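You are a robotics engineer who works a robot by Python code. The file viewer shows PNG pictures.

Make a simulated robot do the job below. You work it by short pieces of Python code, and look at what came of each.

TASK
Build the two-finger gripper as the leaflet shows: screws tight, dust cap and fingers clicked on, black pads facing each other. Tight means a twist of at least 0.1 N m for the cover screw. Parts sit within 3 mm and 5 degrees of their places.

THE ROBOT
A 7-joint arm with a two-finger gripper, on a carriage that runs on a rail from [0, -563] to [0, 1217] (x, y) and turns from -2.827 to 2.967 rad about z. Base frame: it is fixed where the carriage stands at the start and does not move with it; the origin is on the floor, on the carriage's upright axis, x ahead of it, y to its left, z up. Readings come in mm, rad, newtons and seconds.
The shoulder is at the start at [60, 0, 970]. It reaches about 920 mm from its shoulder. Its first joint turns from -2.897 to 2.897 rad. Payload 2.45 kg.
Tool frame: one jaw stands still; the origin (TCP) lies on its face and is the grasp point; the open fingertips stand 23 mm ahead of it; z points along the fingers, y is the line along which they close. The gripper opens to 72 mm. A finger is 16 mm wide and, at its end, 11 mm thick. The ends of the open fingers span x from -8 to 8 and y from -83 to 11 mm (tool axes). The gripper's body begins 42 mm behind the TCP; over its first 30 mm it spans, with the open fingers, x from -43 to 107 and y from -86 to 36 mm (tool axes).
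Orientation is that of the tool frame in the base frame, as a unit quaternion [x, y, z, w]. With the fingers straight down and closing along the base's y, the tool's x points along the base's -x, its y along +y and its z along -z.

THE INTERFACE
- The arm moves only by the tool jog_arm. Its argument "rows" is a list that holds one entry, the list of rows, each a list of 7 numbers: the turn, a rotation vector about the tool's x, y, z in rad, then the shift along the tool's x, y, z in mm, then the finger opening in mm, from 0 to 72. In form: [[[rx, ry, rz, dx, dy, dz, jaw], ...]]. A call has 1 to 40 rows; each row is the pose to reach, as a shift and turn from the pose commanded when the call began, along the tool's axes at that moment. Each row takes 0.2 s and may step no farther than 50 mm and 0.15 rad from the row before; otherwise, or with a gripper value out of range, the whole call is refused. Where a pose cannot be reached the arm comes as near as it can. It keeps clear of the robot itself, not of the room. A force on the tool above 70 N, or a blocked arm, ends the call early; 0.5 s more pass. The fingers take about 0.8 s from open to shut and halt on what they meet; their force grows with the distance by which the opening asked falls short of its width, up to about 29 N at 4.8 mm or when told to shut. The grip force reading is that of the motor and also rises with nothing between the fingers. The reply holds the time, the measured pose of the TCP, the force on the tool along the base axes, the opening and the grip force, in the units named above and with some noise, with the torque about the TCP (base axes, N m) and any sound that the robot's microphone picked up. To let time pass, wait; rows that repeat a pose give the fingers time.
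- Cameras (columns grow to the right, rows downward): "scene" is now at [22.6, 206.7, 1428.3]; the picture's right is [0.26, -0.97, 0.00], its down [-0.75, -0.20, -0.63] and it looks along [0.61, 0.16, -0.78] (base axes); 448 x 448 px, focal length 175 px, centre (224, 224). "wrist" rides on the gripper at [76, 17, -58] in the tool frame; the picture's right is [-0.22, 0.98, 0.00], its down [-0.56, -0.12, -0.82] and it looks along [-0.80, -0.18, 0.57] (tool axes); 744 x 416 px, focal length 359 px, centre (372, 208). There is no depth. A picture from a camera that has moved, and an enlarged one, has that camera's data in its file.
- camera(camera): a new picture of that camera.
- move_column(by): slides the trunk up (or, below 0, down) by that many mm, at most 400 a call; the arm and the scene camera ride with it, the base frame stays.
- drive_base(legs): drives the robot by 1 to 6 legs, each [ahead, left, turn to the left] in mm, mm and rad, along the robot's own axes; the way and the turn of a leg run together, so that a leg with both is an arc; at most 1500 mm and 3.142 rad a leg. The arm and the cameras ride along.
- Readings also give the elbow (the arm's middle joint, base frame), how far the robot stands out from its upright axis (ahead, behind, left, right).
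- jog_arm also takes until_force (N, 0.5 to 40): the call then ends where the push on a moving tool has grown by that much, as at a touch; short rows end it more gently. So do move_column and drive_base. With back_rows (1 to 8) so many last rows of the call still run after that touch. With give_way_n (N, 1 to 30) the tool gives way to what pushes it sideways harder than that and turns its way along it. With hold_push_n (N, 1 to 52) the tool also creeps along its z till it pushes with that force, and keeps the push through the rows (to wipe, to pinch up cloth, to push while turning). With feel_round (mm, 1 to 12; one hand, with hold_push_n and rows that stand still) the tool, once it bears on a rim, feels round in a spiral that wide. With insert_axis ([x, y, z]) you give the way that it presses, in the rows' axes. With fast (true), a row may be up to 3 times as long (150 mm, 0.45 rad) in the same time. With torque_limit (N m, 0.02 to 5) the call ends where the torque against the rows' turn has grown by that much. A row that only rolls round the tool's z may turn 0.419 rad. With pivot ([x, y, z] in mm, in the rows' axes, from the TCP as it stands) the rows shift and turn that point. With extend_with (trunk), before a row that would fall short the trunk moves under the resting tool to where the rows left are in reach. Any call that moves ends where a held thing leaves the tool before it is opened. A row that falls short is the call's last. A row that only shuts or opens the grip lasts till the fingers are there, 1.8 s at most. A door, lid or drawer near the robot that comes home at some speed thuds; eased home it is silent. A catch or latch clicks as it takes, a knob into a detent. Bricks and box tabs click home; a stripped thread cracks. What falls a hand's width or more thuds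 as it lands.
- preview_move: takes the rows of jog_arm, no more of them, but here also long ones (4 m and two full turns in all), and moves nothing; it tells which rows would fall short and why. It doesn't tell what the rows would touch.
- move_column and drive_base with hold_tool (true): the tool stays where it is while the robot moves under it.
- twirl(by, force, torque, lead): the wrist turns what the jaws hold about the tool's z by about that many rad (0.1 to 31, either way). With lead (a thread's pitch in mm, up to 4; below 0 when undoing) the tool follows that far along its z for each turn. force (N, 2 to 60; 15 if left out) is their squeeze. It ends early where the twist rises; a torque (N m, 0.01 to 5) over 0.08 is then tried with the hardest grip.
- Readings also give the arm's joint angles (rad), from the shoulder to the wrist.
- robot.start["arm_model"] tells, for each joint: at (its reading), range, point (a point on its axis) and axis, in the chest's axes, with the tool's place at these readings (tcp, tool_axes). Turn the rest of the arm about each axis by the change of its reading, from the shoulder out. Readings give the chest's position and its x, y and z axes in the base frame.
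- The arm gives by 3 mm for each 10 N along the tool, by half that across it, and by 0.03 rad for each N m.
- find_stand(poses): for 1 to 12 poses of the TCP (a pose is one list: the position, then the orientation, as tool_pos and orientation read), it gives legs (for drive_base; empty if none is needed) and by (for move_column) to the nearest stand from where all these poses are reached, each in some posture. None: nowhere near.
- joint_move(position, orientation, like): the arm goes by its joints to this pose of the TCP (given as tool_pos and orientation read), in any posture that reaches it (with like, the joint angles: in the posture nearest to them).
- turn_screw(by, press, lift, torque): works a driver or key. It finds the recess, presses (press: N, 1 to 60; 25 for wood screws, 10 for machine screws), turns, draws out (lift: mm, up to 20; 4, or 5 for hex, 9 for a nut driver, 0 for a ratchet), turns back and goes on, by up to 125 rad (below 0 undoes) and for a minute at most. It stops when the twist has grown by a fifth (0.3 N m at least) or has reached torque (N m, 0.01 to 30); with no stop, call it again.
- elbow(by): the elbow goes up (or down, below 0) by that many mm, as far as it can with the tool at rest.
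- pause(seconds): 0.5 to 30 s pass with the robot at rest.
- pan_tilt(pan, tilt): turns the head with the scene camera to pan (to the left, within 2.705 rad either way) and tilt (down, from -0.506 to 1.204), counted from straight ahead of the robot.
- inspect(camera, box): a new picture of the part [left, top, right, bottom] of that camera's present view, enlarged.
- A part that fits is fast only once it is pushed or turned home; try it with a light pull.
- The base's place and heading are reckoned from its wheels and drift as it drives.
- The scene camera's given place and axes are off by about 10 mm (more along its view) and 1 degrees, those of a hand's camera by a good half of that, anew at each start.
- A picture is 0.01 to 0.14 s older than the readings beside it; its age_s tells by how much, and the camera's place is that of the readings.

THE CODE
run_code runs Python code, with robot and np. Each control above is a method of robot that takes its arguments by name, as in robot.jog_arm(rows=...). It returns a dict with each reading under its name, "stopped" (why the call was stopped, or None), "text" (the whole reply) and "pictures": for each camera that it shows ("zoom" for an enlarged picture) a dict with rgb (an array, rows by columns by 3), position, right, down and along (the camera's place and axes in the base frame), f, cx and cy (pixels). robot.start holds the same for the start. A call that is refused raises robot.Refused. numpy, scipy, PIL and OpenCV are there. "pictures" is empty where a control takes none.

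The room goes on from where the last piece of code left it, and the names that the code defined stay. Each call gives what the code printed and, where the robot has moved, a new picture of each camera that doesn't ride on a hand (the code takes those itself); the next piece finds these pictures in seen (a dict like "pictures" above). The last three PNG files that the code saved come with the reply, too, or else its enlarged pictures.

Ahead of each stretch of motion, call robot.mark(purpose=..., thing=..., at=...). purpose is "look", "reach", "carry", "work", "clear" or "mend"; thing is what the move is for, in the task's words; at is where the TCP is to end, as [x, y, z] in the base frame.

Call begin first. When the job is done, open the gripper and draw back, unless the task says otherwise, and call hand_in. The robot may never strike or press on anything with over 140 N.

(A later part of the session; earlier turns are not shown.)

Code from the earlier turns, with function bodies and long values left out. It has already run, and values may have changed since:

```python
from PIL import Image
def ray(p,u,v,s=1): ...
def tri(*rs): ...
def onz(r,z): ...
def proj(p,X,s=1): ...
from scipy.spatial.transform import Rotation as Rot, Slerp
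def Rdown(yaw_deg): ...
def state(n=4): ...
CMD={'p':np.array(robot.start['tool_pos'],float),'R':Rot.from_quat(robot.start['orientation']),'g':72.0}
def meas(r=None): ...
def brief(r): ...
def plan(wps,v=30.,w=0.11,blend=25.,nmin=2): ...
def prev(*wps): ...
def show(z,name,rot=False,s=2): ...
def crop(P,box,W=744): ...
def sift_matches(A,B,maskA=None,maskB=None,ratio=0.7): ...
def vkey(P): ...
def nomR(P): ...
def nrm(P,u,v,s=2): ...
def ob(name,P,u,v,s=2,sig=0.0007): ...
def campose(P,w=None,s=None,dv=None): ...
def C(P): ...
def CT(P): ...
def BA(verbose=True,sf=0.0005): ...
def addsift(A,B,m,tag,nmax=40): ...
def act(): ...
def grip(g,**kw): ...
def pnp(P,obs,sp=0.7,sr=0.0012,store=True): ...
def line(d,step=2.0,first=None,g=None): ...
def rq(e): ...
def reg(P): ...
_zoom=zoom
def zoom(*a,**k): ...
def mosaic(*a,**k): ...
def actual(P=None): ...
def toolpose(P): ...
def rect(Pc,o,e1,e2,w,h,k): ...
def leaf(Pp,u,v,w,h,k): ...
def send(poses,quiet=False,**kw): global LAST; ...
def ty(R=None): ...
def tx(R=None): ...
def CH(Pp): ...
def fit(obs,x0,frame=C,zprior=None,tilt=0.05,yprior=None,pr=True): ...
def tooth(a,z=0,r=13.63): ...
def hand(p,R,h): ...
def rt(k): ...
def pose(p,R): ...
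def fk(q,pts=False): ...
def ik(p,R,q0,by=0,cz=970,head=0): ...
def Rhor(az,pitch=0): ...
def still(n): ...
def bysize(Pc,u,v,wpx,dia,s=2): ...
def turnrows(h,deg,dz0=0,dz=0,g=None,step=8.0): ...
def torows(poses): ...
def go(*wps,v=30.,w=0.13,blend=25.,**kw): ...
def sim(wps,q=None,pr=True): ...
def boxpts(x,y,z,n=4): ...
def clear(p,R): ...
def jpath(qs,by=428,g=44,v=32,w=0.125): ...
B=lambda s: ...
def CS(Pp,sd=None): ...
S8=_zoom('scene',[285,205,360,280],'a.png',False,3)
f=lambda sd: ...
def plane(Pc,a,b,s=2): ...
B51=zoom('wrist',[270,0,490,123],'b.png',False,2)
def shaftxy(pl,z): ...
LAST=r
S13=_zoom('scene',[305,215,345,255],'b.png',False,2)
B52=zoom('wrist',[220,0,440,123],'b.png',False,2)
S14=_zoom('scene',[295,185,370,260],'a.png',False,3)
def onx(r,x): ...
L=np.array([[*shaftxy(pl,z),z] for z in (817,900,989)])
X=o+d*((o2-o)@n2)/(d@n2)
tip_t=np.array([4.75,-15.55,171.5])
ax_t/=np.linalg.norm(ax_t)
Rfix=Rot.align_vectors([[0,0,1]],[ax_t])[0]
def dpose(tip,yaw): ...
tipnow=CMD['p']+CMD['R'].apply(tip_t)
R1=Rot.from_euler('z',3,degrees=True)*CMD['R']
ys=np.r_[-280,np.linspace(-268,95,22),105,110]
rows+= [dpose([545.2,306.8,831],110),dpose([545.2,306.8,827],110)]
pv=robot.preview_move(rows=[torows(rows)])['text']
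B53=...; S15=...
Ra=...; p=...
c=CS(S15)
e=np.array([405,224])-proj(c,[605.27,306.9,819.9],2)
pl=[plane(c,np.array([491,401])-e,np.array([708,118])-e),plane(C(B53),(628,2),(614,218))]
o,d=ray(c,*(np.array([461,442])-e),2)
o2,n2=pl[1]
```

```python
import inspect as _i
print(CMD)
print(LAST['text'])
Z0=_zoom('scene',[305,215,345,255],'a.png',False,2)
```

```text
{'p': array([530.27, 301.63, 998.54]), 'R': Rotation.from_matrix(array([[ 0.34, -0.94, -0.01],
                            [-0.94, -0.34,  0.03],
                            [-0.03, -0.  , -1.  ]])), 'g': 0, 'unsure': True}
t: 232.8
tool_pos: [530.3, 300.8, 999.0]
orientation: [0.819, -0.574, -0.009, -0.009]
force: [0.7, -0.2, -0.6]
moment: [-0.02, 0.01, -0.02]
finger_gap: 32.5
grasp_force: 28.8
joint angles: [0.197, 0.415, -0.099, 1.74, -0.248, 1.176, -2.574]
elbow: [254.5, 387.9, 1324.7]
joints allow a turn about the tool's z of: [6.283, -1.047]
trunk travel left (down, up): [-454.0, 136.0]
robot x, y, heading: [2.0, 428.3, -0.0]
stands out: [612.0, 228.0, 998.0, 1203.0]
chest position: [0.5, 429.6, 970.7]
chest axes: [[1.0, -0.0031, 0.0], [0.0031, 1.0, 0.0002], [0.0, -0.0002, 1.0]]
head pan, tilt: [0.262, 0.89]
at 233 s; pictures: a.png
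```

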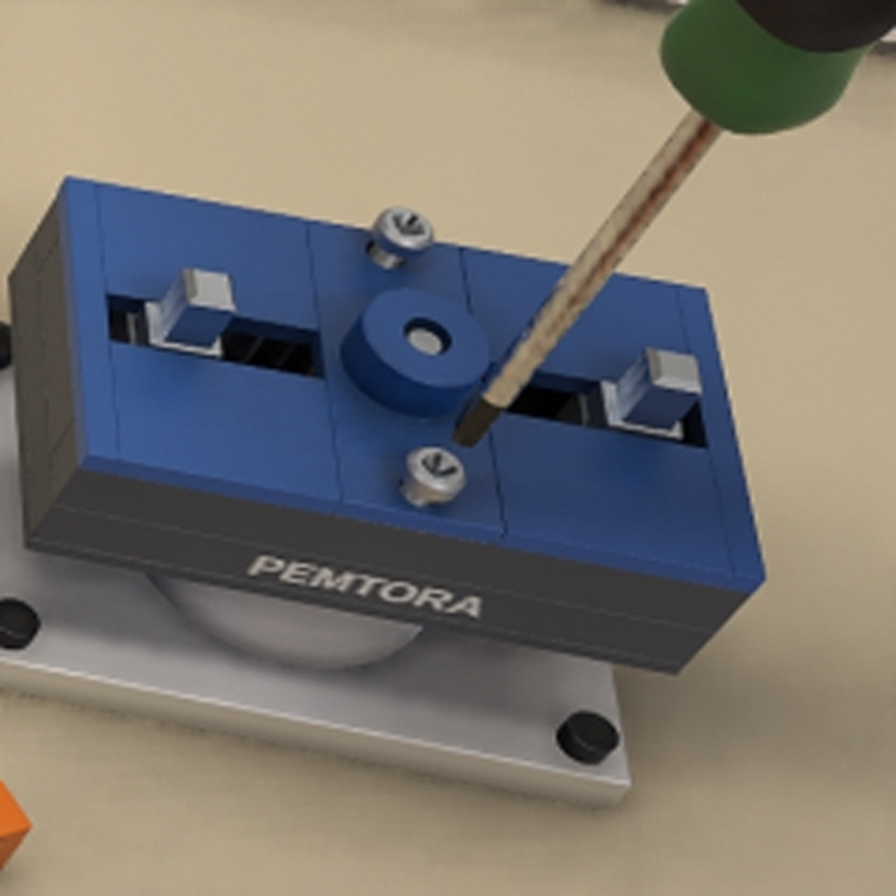

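```python
Z1=_zoom('scene',[320,230,330,240],'a.png',False,2)
Z2=_zoom('scene',[318,221,328,231],'b.png',False,2)
print(Rfix.as_rotvec(degrees=True), tip_t)
```

```text
[ 0.08 -1.5   0.  ] [  4.75 -15.55 171.5 ]
at 233 s; pictures: a.png, b.png
```

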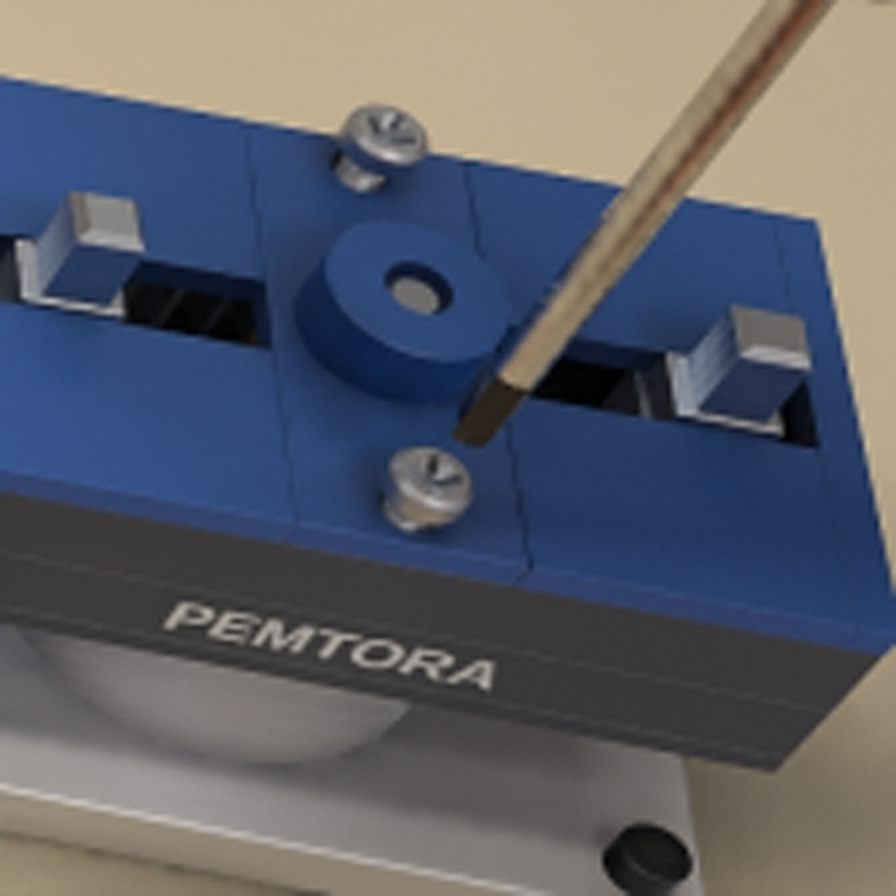

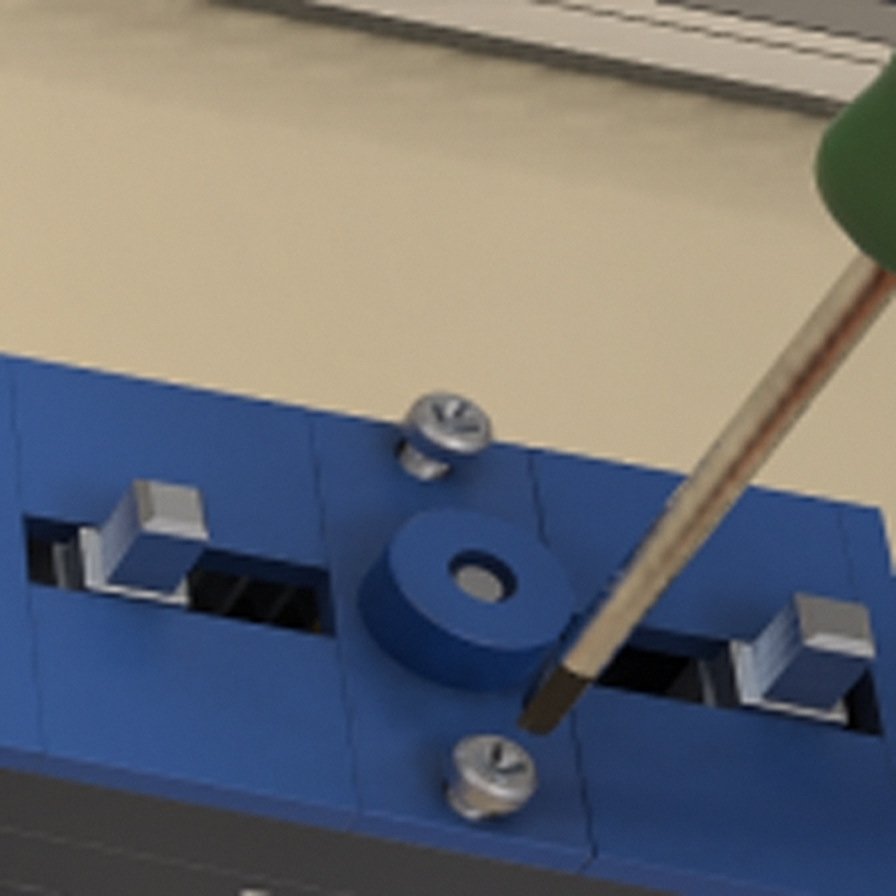

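```python
TIP=np.array([545.1,308.05,826.0]); YAW=110
robot.mark(purpose='work',thing='cover screw',at=[float(x) for x in dpose([*TIP[:2],816],YAW)[0]])
ps=[dpose([TIP[0],TIP[1],z],YAW) for z in [825.5,823.5,821.5,820,819,818,817,816,815,814,813]]
r=send(ps,until_force=5)
def tipnow(r=None):
    p,R=meas(r); return p+R.apply(tip_t)
print('tip meas',tipnow(),'tip cmd',CMD['p']+CMD['R'].apply(tip_t))
Z1=_zoom('scene',[311,221,339,249],'a.png',False,2)
```

```text
t 235.3 pos [529.5 301.2 988.6] cmd [530.17 302.88 988.91] rot err [-0.19 -0.05 -0.05] F [0.2, 0.4, -0.1] M [-0.09, -0.02, -0.05] gap 32.5 gf 28.6 stop stopped in row 10: the force on the tool changed by as much as was asked; the commanded pose now lies on the row's line, as far along as the tool got
    joint angles: [0.197, 0.426, -0.098, 1.759, -0.237, 1.14, -2.559] | joints allow a turn about the tool's z of: [6.283, -1.047] | stopped in row 10: the force on the tool changed by as much as was asked; the commanded pose now lies on the row's line, as far along as the tool got
tip meas [544.59 305.78 817.05] tip cmd [545.1  308.05 817.37]
at 235 s; pictures: scene, a.png
```

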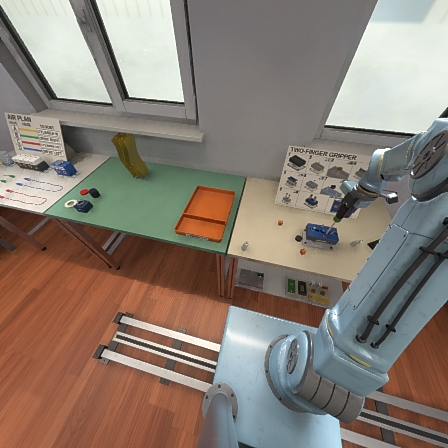

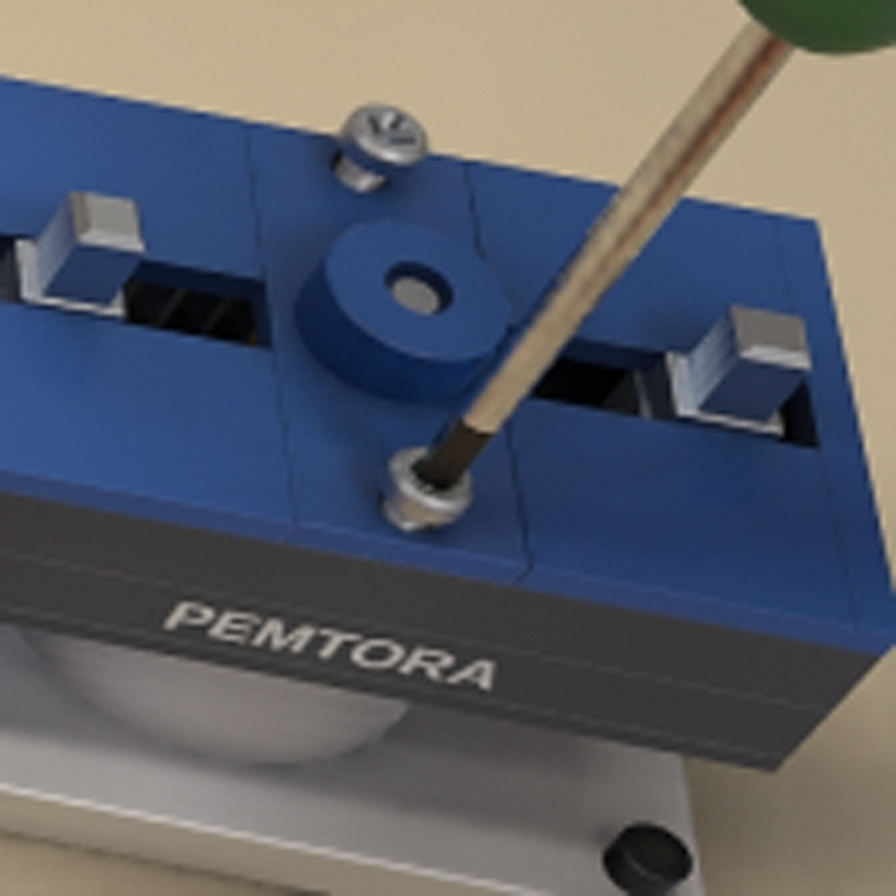

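```python
def stroke(xy,y0,y1,z0,z1,step=8.4,pre=None):
    n=int(np.ceil(abs(y1-y0)/step)); out=list(pre or [])
    for i in range(1,n+1):
        out.append(dpose([xy[0],xy[1],z0+(z1-z0)*i/n],y0+(y1-y0)*i/n))
    return out
XY=np.array([545.2,307.7])
ps=stroke(XY,110,-70,813.0,812.0,pre=[dpose([*XY,815],110),dpose([*XY,813.2],109)])
r=send(ps,torque_limit=0.25)
print('tip meas',tipnow(),'tip cmd',CMD['p']+CMD['R'].apply(tip_t))
Z1=_zoom('scene',[311,221,339,249],'a.png',False,2)
```

```text
t 240.6 pos [557.9 312.9 986.4] cmd [560.13 312.87 983.54] rot err [-0.2  -0.51  0.05] F [1.2, -0.2, 9.3] M [-0.05, 0.04, 0.01] gap 32.5 gf 28.9 stop None
    joint angles: [-0.386, 0.627, -0.911, 1.689, 0.182, 1.26, 0.185] | joints allow a turn about the tool's z of: [4.363, -4.189]
tip meas [544.51 307.11 814.75] tip cmd [545.2 307.7 812. ]
at 241 s; pictures: scene, a.png
```

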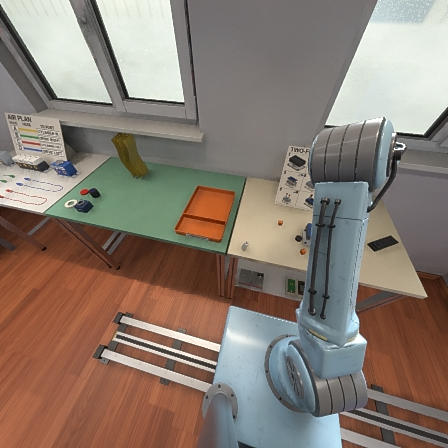

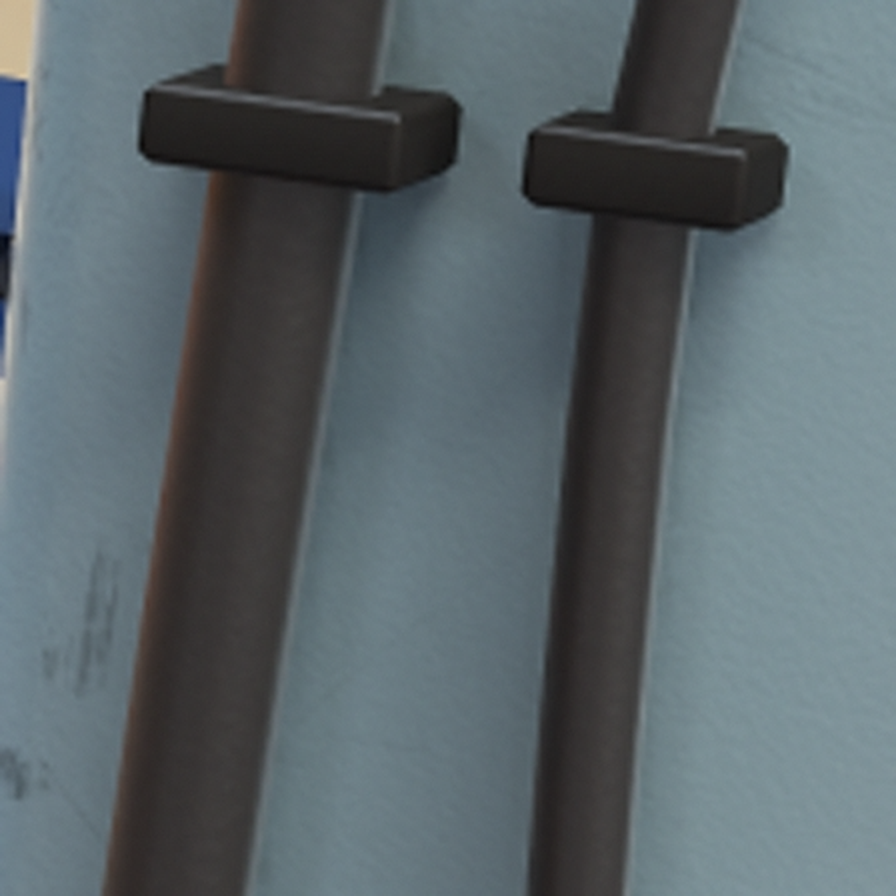

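```python
r=send(stroke(XY,-70,-160,812.0,811.7),torque_limit=0.25)
print('tip meas',tipnow(),'tip cmd',CMD['p']+CMD['R'].apply(tip_t))
def back(xy,zup,y0=-160,y1=110):
    pre=[dpose([*xy,zup-2],y0)]
    ys=[y0+(y1-y0)*s for s in np.cumsum([.4,.8]+[1]*13+[.8,.4])/15.4]
    return pre+[dpose([*xy,zup],y) for y in ys]
if not r['stopped']:
    r=send(back(XY,823),fast=True)
    print('tip meas',tipnow(),'tip cmd',CMD['p']+CMD['R'].apply(tip_t))
Z1=_zoom('scene',[311,221,339,249],'a.png',False,2)
```

```text
t 243.2 pos [548.5 293.9 987.4] cmd [550.37 292.77 983.24] rot err [-0.06 -0.6   0.15] F [0.6, -1.5, 10.6] M [-0.08, -0.06, 0.01] gap 32.5 gf 28.4 stop None
    joint angles: [-0.508, 0.888, -1.358, 1.681, 0.403, 1.593, 1.304] | joints allow a turn about the tool's z of: [2.793, -5.585]
tip meas [545.08 308.64 815.8 ] tip cmd [545.2 307.7 811.7]
t 247.3 pos [529.9 302.1 992.7] cmd [530.27 302.53 994.54] rot err [-0.01 -0.18 -0.21] F [0.0, -0.7, -1.4] M [0.01, 0.01, -0.03] gap 32.5 gf 28.5 stop None
    joint angles: [0.204, 0.419, -0.087, 1.756, -0.246, 1.15, -2.557] | joints allow a turn about the tool's z of: [6.283, -1.047]
tip meas [545.39 307.2  821.2 ] tip cmd [545.2 307.7 823. ]
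at 247 s; pictures: scene, a.png
```

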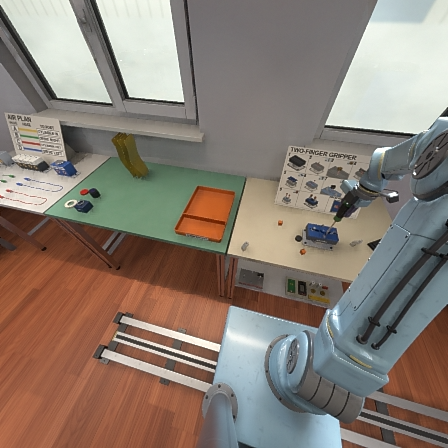

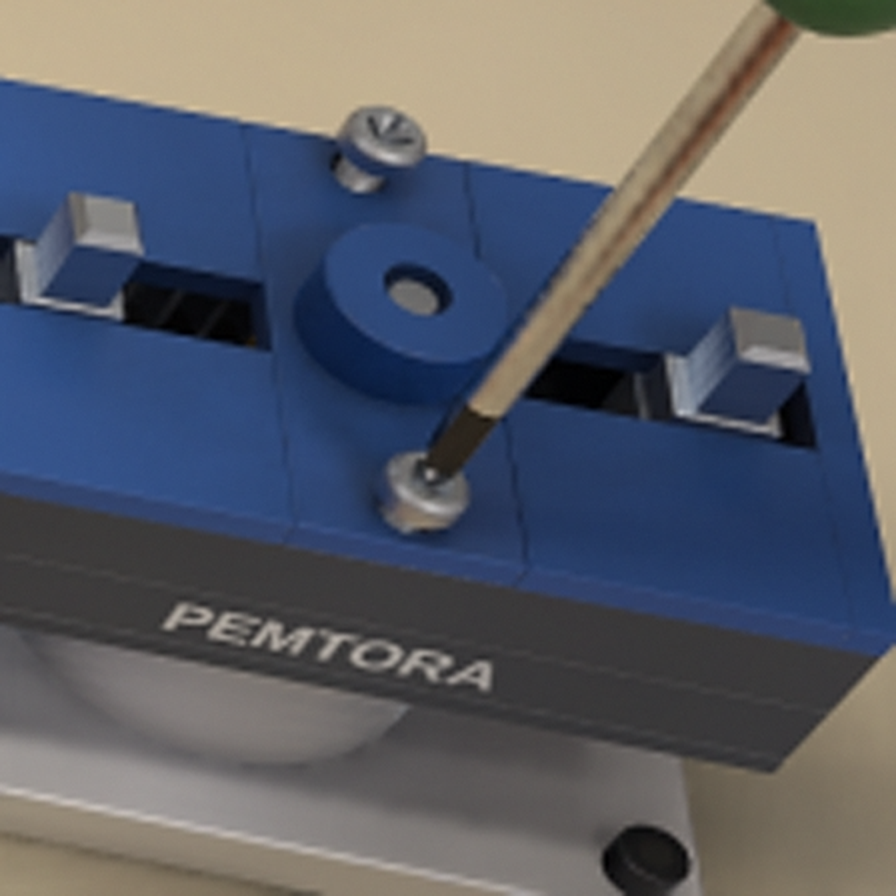

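```python
import cv2
def g_(z): return cv2.GaussianBlur(cv2.resize(z['rgb'],(896,896),interpolation=cv2.INTER_CUBIC).astype(np.float32),(0,0),1.5)
def match(A,B,c,h,m=30):
    T=A[c[1]-h[1]:c[1]+h[1],c[0]-h[0]:c[0]+h[0]]; S=B[c[1]-h[1]-m:c[1]+h[1]+m,c[0]-h[0]-m:c[0]+h[0]+m]
    R=cv2.matchTemplate(S,T,cv2.TM_CCOEFF_NORMED); y,x=np.unravel_index(R.argmax(),R.shape)
    def sp(a,b,c): return 0.5*(a-c)/(a-2*b+c)
    try: return np.array([x+sp(*R[y,x-1:x+2])-m,y+sp(*R[y-1:y+2,x])-m]),R.max()
    except: return np.array([x-m,y-m]),R.max()
ZS=[Z1]
def fstroke(xy,zs,y0=110,y1=-250,pitch=1.0,w=0.26):
    pre=[dpose([*xy,zs+6.5],y0),dpose([*xy,zs+2.5],y0),dpose([*xy,zs],y0-2)]
    n=int(np.ceil(np.radians(y0-2-y1)/w-2.4))
    s=np.cumsum([.4,.8]+[1]*n+[.8,.4]); s=s/s[-1]
    return pre+[dpose([*xy,zs-pitch*k*(y0-y1)/360],y0-2+(y1-y0+2)*k) for k in s]
def back(xy,zup,y0=-250,y1=110,xy1=None,w=0.33):
    xy1=xy if xy1 is None else xy1
    pre=[dpose([*xy,zup-2],y0)]
    n=int(np.ceil(np.radians(y1-y0)/w-2.4))
    s=np.cumsum([.4,.8]+[1]*n+[.8,.4]); s=s/s[-1]
    return pre+[dpose([*(np.array(xy)+(np.array(xy1)-xy)*k),zup],y0+(y1-y0)*k) for k in s]
ps=fstroke(XY,811.7)
print(len(ps),robot.preview_move(rows=[torows(ps)])['text'][:600])
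```

```text
29 every row is in reach
at 247 s; pictures: scene
```

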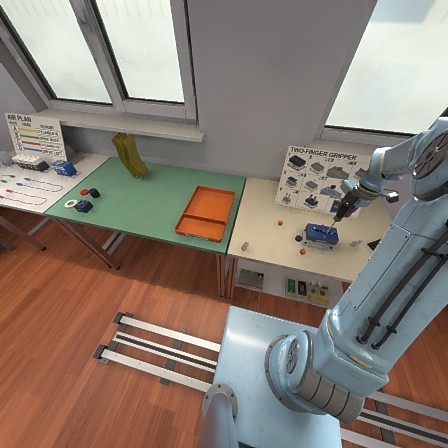

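```python
r=send(fstroke(XY,811.7),fast=True,torque_limit=0.25)
print('tip meas',tipnow(),'tip cmd',CMD['p']+CMD['R'].apply(tip_t))
if not r['stopped']:
    r=send(back(XY,823),fast=True)
    print('tip meas',tipnow(),'tip cmd',CMD['p']+CMD['R'].apply(tip_t))
Z1=_zoom('scene',[311,221,339,249],'a.png',False,2); ZS.append(Z1)
A,B=g_(ZS[0]),g_(Z1)
print(match(A,B,(380,650),(120,40)),match(A,B,(415,510),(36,24)))
```

```text
t 253.6 pos [527.2 302.  984.9] cmd [530.27 302.53 982.24] rot err [ 0.24 -0.64  0.19] F [-0.4, -0.7, 9.7] M [0.13, -0.11, 0.03] gap 32.5 gf 28.7 stop None
    joint angles: [-0.552, 1.199, -1.745, 1.77, 0.476, 2.079, 2.386] | joints allow a turn about the tool's z of: [1.222, -6.283]
tip meas [544.02 307.94 813.56] tip cmd [545.2 307.7 810.7]
t 258.4 pos [529.2 302.6 994.5] cmd [530.27 302.53 994.54] rot err [-0.13  0.04  0.2 ] F [-0.2, -0.2, -1.2] M [0.0, -0.01, 0.01] gap 32.5 gf 29.5 stop None
    joint angles: [0.204, 0.419, -0.087, 1.749, -0.251, 1.162, -2.562] | joints allow a turn about the tool's z of: [6.283, -1.047]
tip meas [543.99 307.45 822.94] tip cmd [545.2 307.7 823. ]
(array([ 1.22, -1.34]), np.float32(0.9844455)) (array([-0.92,  2.08]), np.float32(0.92907315))
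at 258 s; pictures: scene, a.png
```

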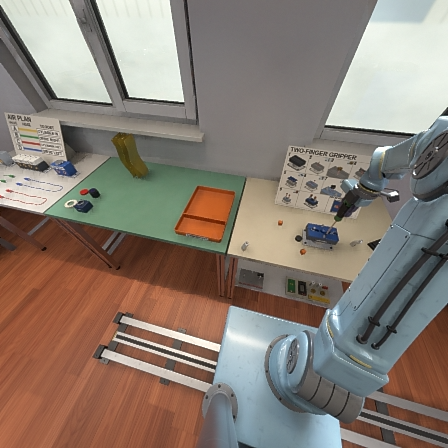

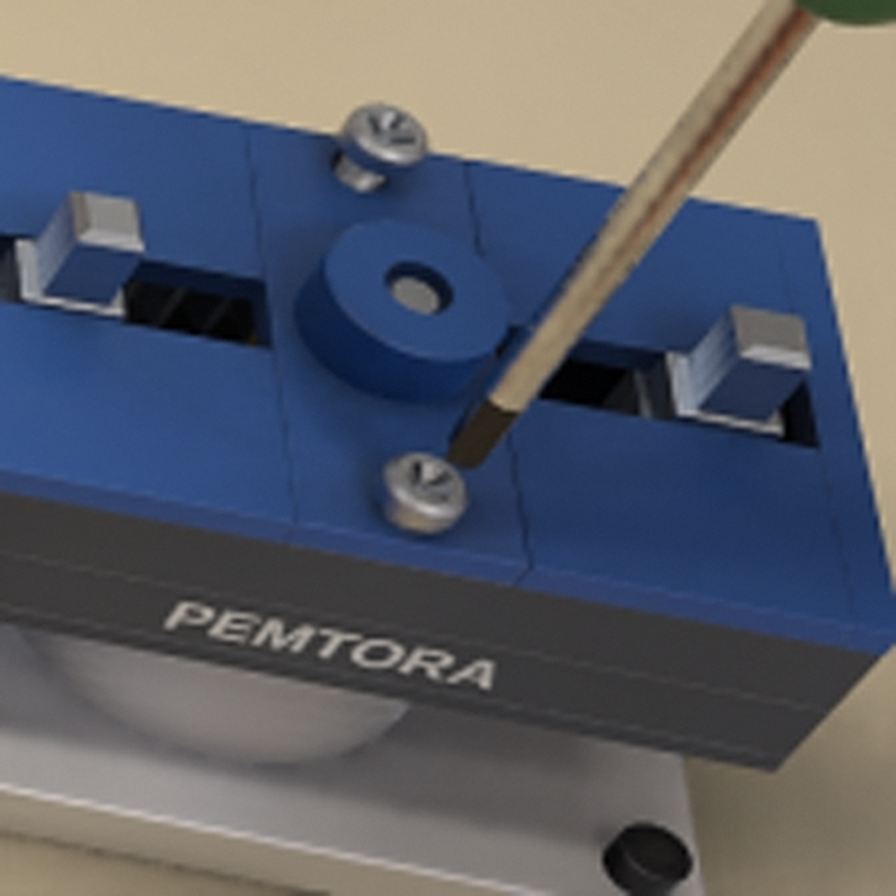

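```python
WP=reg(robot.camera(camera='wrist')['pictures']['wrist']); show(WP,'b.png')
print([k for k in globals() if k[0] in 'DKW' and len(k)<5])
p,R=actual(WP); print(p+R.apply(tip_t))
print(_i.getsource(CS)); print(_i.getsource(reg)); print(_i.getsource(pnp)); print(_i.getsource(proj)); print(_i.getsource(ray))
```

```text
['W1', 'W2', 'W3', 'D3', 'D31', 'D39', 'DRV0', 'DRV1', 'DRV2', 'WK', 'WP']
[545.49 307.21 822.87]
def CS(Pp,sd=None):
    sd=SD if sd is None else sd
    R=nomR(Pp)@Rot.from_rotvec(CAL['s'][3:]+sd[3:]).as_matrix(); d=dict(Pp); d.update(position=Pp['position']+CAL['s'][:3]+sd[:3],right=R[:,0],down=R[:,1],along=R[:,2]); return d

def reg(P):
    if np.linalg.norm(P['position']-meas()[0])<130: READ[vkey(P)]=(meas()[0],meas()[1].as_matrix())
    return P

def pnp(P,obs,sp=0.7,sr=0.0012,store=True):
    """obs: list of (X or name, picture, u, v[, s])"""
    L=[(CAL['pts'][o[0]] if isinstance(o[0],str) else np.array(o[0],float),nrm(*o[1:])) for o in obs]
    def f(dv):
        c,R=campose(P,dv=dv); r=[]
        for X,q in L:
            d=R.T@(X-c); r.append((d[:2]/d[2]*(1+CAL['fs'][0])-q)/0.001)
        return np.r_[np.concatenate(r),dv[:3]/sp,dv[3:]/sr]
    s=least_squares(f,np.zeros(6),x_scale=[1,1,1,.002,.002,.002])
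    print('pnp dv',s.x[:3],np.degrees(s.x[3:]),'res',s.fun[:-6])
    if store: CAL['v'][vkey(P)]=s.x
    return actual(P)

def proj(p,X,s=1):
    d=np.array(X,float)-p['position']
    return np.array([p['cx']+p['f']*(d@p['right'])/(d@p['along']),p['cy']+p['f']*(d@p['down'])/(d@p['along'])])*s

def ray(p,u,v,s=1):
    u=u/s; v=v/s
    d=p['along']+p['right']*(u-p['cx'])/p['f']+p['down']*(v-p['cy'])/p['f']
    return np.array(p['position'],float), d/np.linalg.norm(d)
at 258 s; pictures: b.png
```

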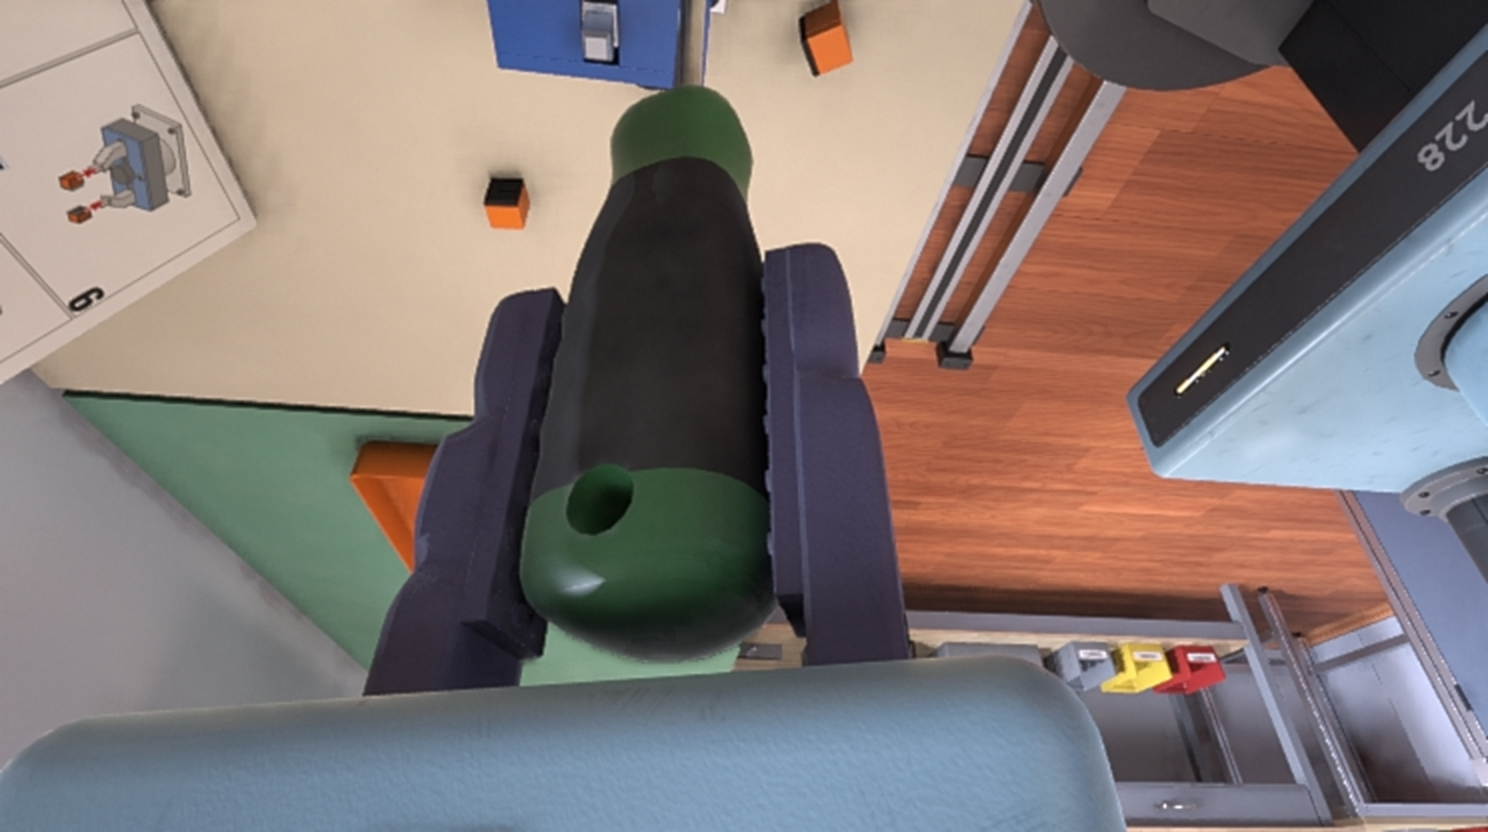

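```python
names=[k for k,v in globals().items() if isinstance(v,dict) and 'rgb' in v]
for k in names[-14:]:
    v=globals()[k]; print(k,np.round(v['position']),v['f'],v['cx'],v['cy'],v['rgb'].shape)
WZ=zoom('wrist',[236,0,422,104],'b.png',False,2)
```

```text
S11 [  23.  636. 1428.] 1047.9 -424.1 233.0 (448, 448, 3)
S12 [  23.  636. 1428.] 2806.9 -1408.0 64.0 (448, 448, 3)
B51 [ 478.  351. 1063.] 1215.0 344.9 703.4 (416, 744, 3)
A52 [ 512.  250. 1048.] 359.3 372.0 208.0 (416, 744, 3)
S13 [  23.  636. 1429.] 1964.8 -907.2 100.8 (448, 448, 3)
B52 [ 512.  250. 1048.] 1215.0 514.0 703.4 (416, 744, 3)
S14 [  23.  636. 1429.] 1047.9 -424.1 233.0 (448, 448, 3)
ct [ 81.  13. -61.] 359.2408430683788 372.0 208.0 (416, 744, 3)
B53 [ 542.  224. 1054.] 889.6 377.0 515.0 (416, 744, 3)
S15 [  23.  636. 1429.] 1964.8 -907.2 100.8 (448, 448, 3)
Z0 [  23.  636. 1429.] 1964.8 -907.2 100.8 (448, 448, 3)
Z1 [  23.  636. 1429.] 2806.9 -1392.0 48.0 (448, 448, 3)
Z2 [  23.  636. 1429.] 2806.9 -1360.0 192.0 (448, 448, 3)
WP [ 542.  225. 1052.] 359.3 372.0 208.0 (416, 744, 3)
at 258 s; pictures: b.png
```

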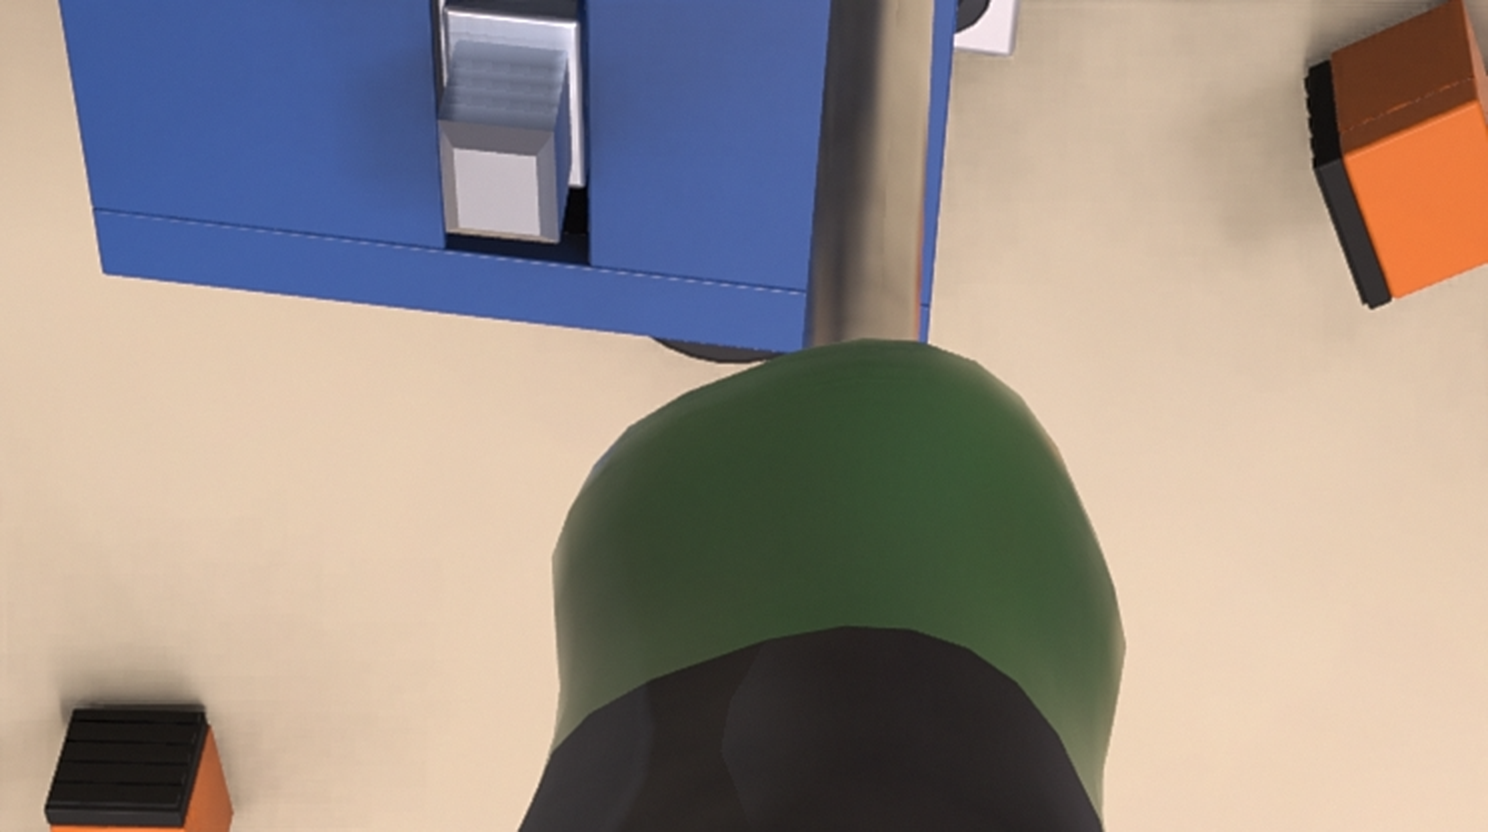

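```python
def rewarp(src,dst):
    k=dst['f']/src['f']; M=np.array([[k,0,dst['cx']-k*src['cx']+0.5*k-0.5],[0,k,dst['cy']-k*src['cy']+0.5*k-0.5]])
    return cv2.warpAffine(src['rgb'],M,(dst['rgb'].shape[1],dst['rgb'].shape[0]),flags=cv2.INTER_CUBIC)
a=rewarp(B53,WZ); 
Image.fromarray(((a.astype(float)+WZ['rgb'])/2).astype(np.uint8)).resize((1488,832),Image.LANCZOS).save('a.png')
print(proj(CT(WZ),[0.25+4.5*130/171.5,-15.6,130],2),proj(CT(WZ),[0.25+4.5*100/171.5,-15.65,100],2))
pl=[plane(C(WZ),(882,0),(861.5,340)), plane(CS(Z1),(464,461),(794,10))]
print(shaftxy(pl,823))
print(onz(CS(Z1),429,483,817.3), onz(CS(Z1),386,126,819.9))
```

```text
[890.04 -88.4 ] [872.94 174.37]
[545.78 304.4 ]
Traceback (most recent call last):
  File "code106", line 9, in <module>
    print(onz(CS(Z1),429,483,817.3), onz(CS(Z1),386,126,819.9))
          ~~~^^^^^^^^^^^^^^^^^^^^^^
TypeError: onz() takes 2 positional arguments but 4 were given
at 258 s; pictures: a.png
```

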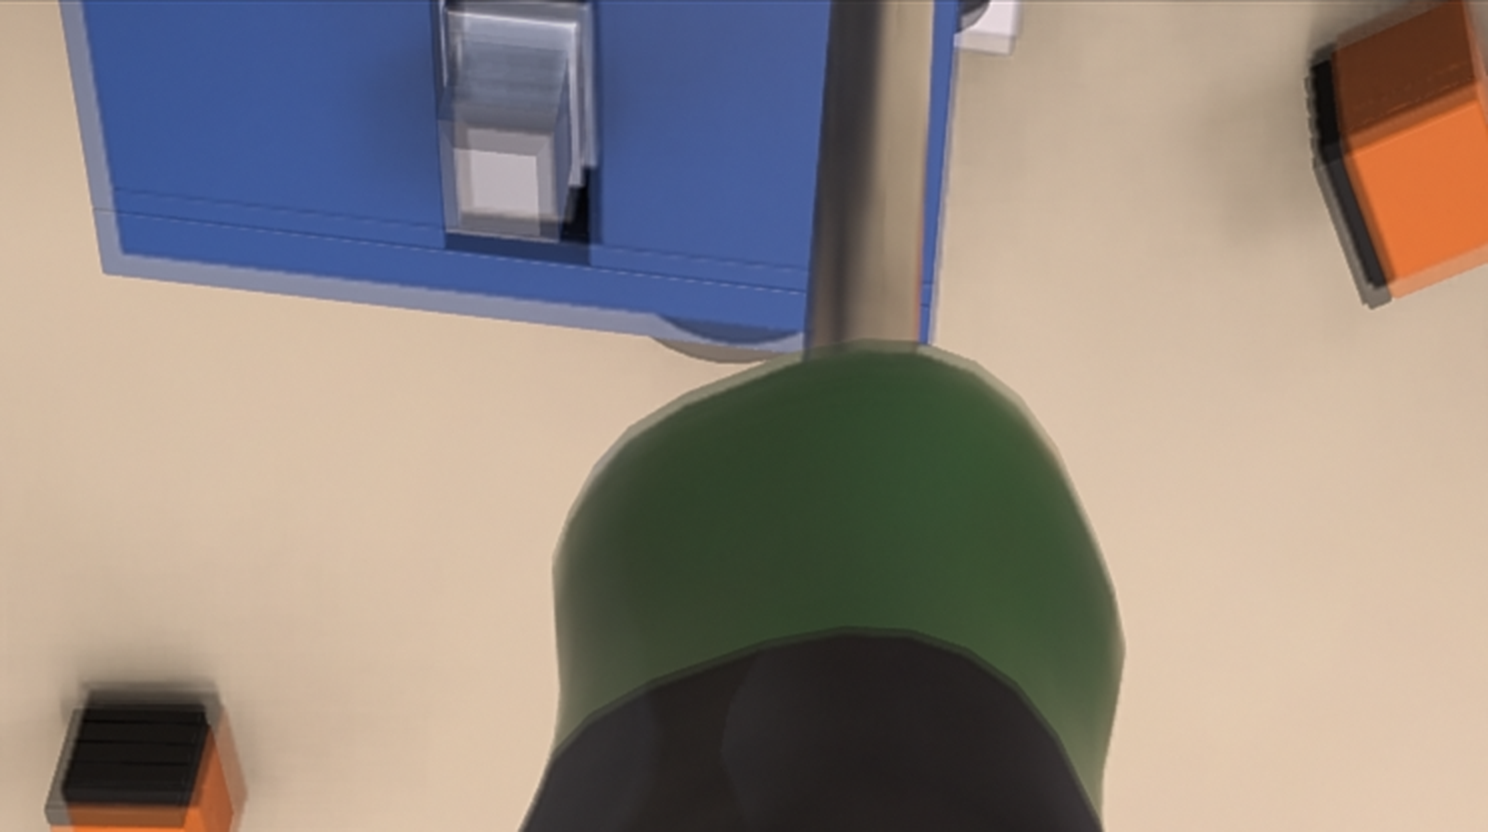

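```python
print(onz(ray(CS(Z1),429,483,2),817.3), onz(ray(CS(Z1),386,126,2),819.9))
print(onz(ray(C(WZ),928,342,2),809.7), onz(ray(C(WZ),956,0,2),809.7), onz(ray(C(WZ),103,273,2),809.7),onz(ray(C(WZ),61,0,2),809.7))
W0=dict(B53); W0.update(rgb=a,f=WZ['f'],cx=WZ['cx'],cy=WZ['cy'])
def gw(z): return cv2.GaussianBlur(cv2.resize(z['rgb'],(1488,832),interpolation=cv2.INTER_CUBIC).astype(np.float32),(0,0),1.5)
print(match(gw(W0),gw(WZ),(1010,420),(60,70)), match(gw(W0),gw(WZ),(640,440),(70,60)))
```

```text
[543.69 307.58 817.3 ] [604.73 308.31 819.9 ]
[539.16 368.17 809.7 ] [539.45 338.43 809.7 ] [611.5  370.93 809.7 ] [611.45 347.71 809.7 ]
(array([  0.76, -11.77]), np.float32(0.99951273)) (array([ -0.22, -13.06]), np.float32(0.9989225))
at 258 s; pictures: none, as the robot has not moved
```

```python
G0=gw(W0)
def retip():
    global tip_t,Rfix,WZ
    WZ=zoom('wrist',[236,0,422,104],None); G=gw(WZ)
    (d1,c1),(d2,c2)=match(G0,G,(1010,420),(60,70),m=110), match(G0,G,(640,440),(70,60),m=110)
    d=(d1+d2)/2
    dx=-d[1]*0.135
    tip_t=np.array([4.75+dx,-15.55+0.22*dx+d[0]*0.11,171.5])
    ax=tip_t-[0.25,-15.8,0]; ax/=np.linalg.norm(ax)
    v=np.cross(ax,[0,0,1]); Rfix=Rot.from_rotvec(v/np.linalg.norm(v)*np.arcsin(np.linalg.norm(v)))
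    print('retip',d1,d2,round(float(c1),3),round(float(c2),3),tip_t,Rfix.as_rotvec(degrees=True))
retip()
XY=np.array([545.1,308.0])
def cycle(zs,zup,**kw):
    global Z1
    r=send(fstroke(XY,zs,pitch=0.8,**kw),fast=True,torque_limit=0.25)
    print('tip meas',tipnow(),'tip cmd',CMD['p']+CMD['R'].apply(tip_t))
    if not r['stopped']:
        retip()
        r=send(back(XY,zup),fast=True)
        print('tip meas',tipnow(),'tip cmd',CMD['p']+CMD['R'].apply(tip_t))
    Z1=_zoom('scene',[311,221,339,249],'a.png',False,2); ZS.append(Z1)
    return r
r=send(fstroke(XY,811.0,pitch=0.8),fast=True,torque_limit=0.25)
print('tip meas',tipnow(),'tip cmd',CMD['p']+CMD['R'].apply(tip_t))
if not r['stopped']:
    retip()
    r=send(back(XY,822),fast=True)
    print('tip meas',tipnow(),'tip cmd',CMD['p']+CMD['R'].apply(tip_t))
Z1=_zoom('scene',[311,221,339,249],'a.png',False,2); ZS.append(Z1)
A,B=g_(ZS[1]),g_(Z1)
print(match(A,B,(380,650),(120,40)),match(A,B,(420,495),(30,30)))
```

```text
retip [  0.76 -11.76] [ -0.22 -13.07] 1.0 0.999 [  6.43 -15.15 171.5 ] [ 0.22 -2.06  0.  ]
t 261.6 pos [532.2 318.3 985.5] cmd [533.32 318.41 982.43] rot err [0. 0. 0.] F [-0.6, 0.4, 0.1] M [-0.07, 0.07, 0.03] gap 32.5 gf 29.1 stop stopped in row 8: the torque grew by the amount asked; the commanded pose is now the measured one
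    joint angles: [-0.003, 0.429, -0.319, 1.789, -0.108, 1.094, -1.655] | joints allow a turn about the tool's z of: [6.283, -2.094] | stopped in row 8: the torque grew by the amount asked; the commanded pose is now the measured one
tip meas [544.53 306.99 814.03] tip cmd [545.66 307.09 810.96]
(array([-2.24,  1.52]), np.float32(0.97990805)) (array([-3.74,  3.13]), np.float32(0.687778))
at 262 s; pictures: scene, a.png
```

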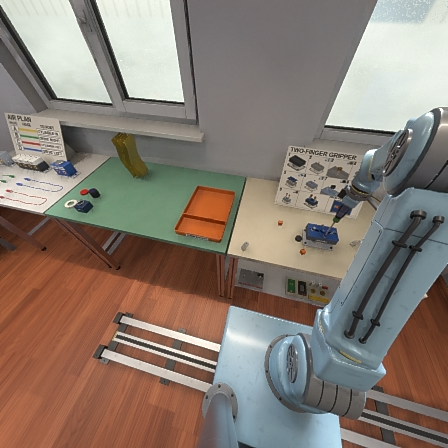

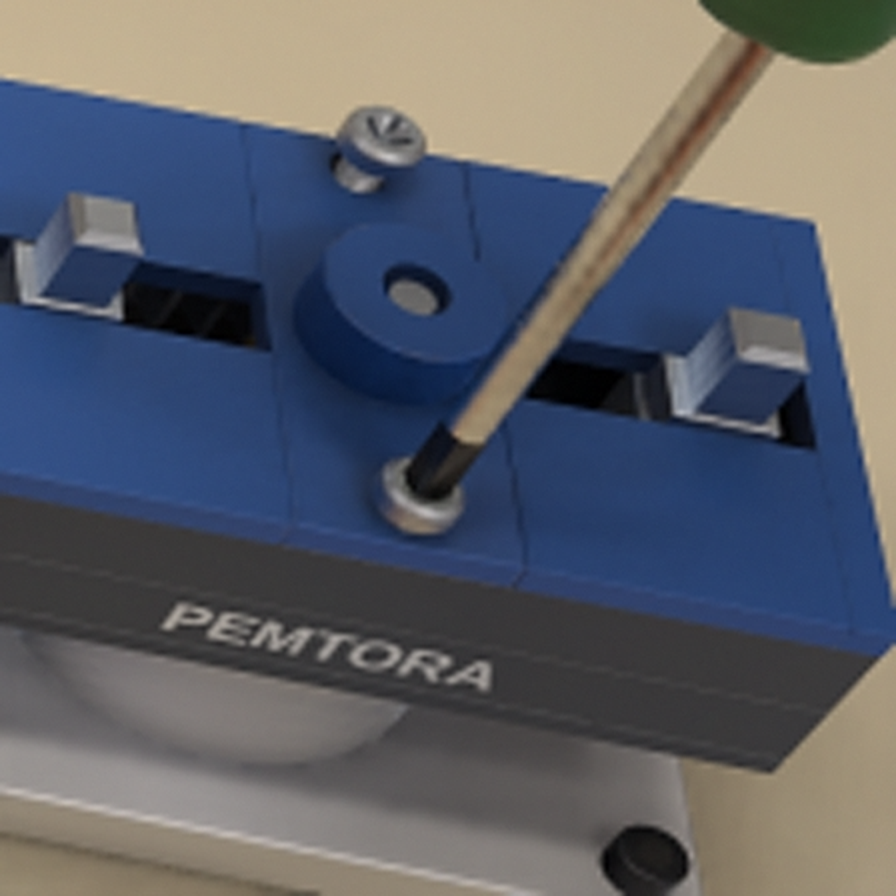

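```python
def yawnow(R=None):
    R=(R or CMD['R'])*Rfix.inv(); x=R.apply([1,0,0]); y=np.degrees(np.arctan2(-x[1],-x[0]))
    return y-360 if y>112 else y
for i in range(2):
    q=robot.camera(camera='wrist'); print(q.get('tool_pos'),q['pictures']['wrist']['position'])
retip()
p,R=actual(); print(p+R.apply(tip_t),yawnow(R))
CMD['R']=R; CMD['p']=np.array([545.3,307.5,(p+R.apply(tip_t))[2]])-R.apply(tip_t)
y=yawnow()
XY=np.array([545.3,307.5])
r=send(stroke(XY,y,y-15,811,811,step=3,pre=[dpose([*XY,811],y)])+[dpose([*XY,811],y-15)]*2,torque_limit=0.25)
print('tip meas',tipnow(),yawnow())
```

```text
None [ 474.5  265.3 1041.7]
None [ 474.5  265.3 1041.7]
retip [2.16 5.72] [-31.52  22.49] 0.699 0.84 [  2.85 -17.58 171.5 ] [-0.6  -0.87  0.  ]
[549.04 307.78 813.65] 54.893293727520366
t 263.3 pos [538.7 320.5 985.4] cmd [535.36 319.78 982.7 ] rot err [-0.24 -0.17 -0.27] F [-1.3, -0.4, 7.6] M [-0.18, 0.21, -0.02] gap 32.5 gf 28.5 stop None
    mean force: [-1.21, -0.48, 7.76] | joint angles: [-0.052, 0.456, -0.379, 1.756, -0.091, 1.133, -1.419] | joints allow a turn about the tool's z of: [6.283, -2.269]
tip meas [549.08 307.45 813.79] 39.89329372752037
at 263 s; pictures: scene, 499_zoom.png
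```

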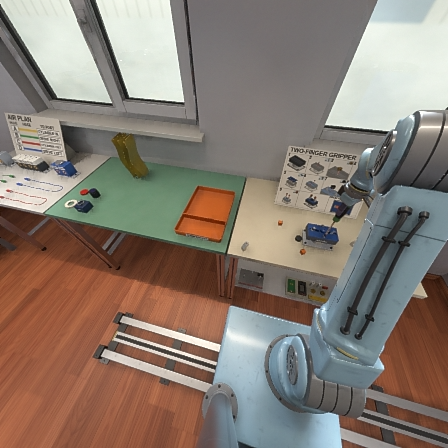

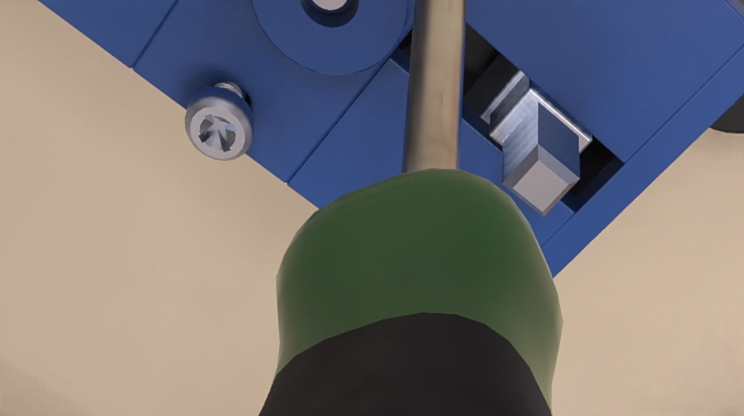

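```python
def gm(z):
    a=gw(z); m=(a[...,1]-np.maximum(a[...,0],a[...,2]))/(a[...,1]+10)
    return cv2.GaussianBlur((m>0.08).astype(np.float32),(0,0),3)
G0=gm(W0)
def tipfrom(WZ):
    G=gm(WZ)
    (d1,c1),(d2,c2)=match(G0,G,(1010,420),(60,70),m=110), match(G0,G,(660,440),(90,70),m=110)
    d,c=match(G0,G,(835,450),(270,120),m=110)
    dx=-d[1]*0.135
    print('   retip',d1,d2,d,round(float(c),3))
    assert c>0.97
    return np.array([4.75+dx,-15.55+0.22*dx+d[0]*0.11,171.5])
def settip(t):
    global tip_t,Rfix
    tip_t=t
    ax=tip_t-[0.25,-15.8,0]; ax/=np.linalg.norm(ax)
    v=np.cross(ax,[0,0,1]); Rfix=Rot.from_rotvec(v/np.linalg.norm(v)*np.arcsin(np.linalg.norm(v)))
    print('   tip_t',tip_t,Rfix.as_rotvec(degrees=True))
def retip():
    global WZ
    WZ=zoom('wrist',[236,0,422,104],'b.png'); settip(tipfrom(WZ))
wrong=tip_t.copy()
t1=tipfrom(WZ); print(t1)
CMD['p']=CMD['p']+R.apply(wrong-t1)
retip()
print(CMD['p'],meas()[0],'tip cmd',CMD['p']+CMD['R'].apply(tip_t),tipnow())
Z1=_zoom('scene',[311,221,339,249],'a.png',False,2)
```

```text
retip [  61.88 -103.75] [-106.   -105.75] [ -8.44 -18.82] 0.976
[  7.29 -15.92 171.5 ]
   retip [  71 -110] [-104.75 -108.78] [-10.78 -20.1 ] 0.96
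Traceback (most recent call last):
  File "code110", line 25, in <module>
    retip()
    ~~~~~^^
  File "code110", line 21, in retip
    WZ=zoom('wrist',[236,0,422,104],'b.png'); settip(tipfrom(WZ))
                                                     ~~~~~~~^^^^
  File "code110", line 11, in tipfrom
    assert c>0.97
           ^^^^^^
AssertionError
at 263 s; pictures: b.png
```

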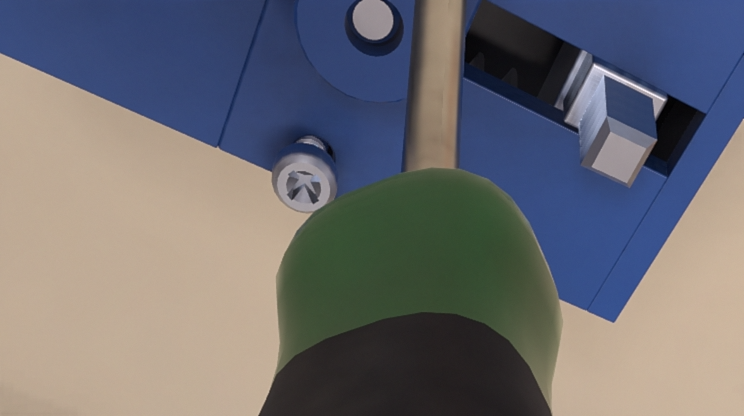

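```python
def edge(z):
    a=gw(z)[250:450,850:890].mean(1); m=(a[:,1]-a[:,0])/(a[:,1]+a[:,0])
    lo,hi=m[:15].mean(),m[-30:].mean(); th=lo+(hi-lo)*0.4; i=np.argmax(m>th)
    return 250+i-1+(th-m[i-1])/(m[i]-m[i-1])
E0=edge(W0)
def tipfrom(z):
    dx=(E0-edge(z))*0.135
    return np.array([4.75+dx,-15.55+0.22*dx,171.5])
t2=tipfrom(WZ); print(E0,edge(WZ),t2)
CMD['p']=CMD['p']+R.apply(t1-t2)
settip(t2)
print(CMD['p'],meas()[0],'tip cmd',CMD['p']+CMD['R'].apply(tip_t),tipnow(),yawnow())
Z1=_zoom('scene',[311,221,339,249],'a.png',False,2)
```

```text
354.6630204319954 339.0777638107538 [  6.85 -15.09 171.5 ]
   tip_t [  6.85 -15.09 171.5 ] [ 0.24 -2.21  0.  ]
[539.7  321.62 982.82] [538.7 320.5 985.4] tip cmd [544.97 308.69 811.09] [544.4  306.82 813.74] 39.91629849812958
at 263 s; pictures: a.png
```

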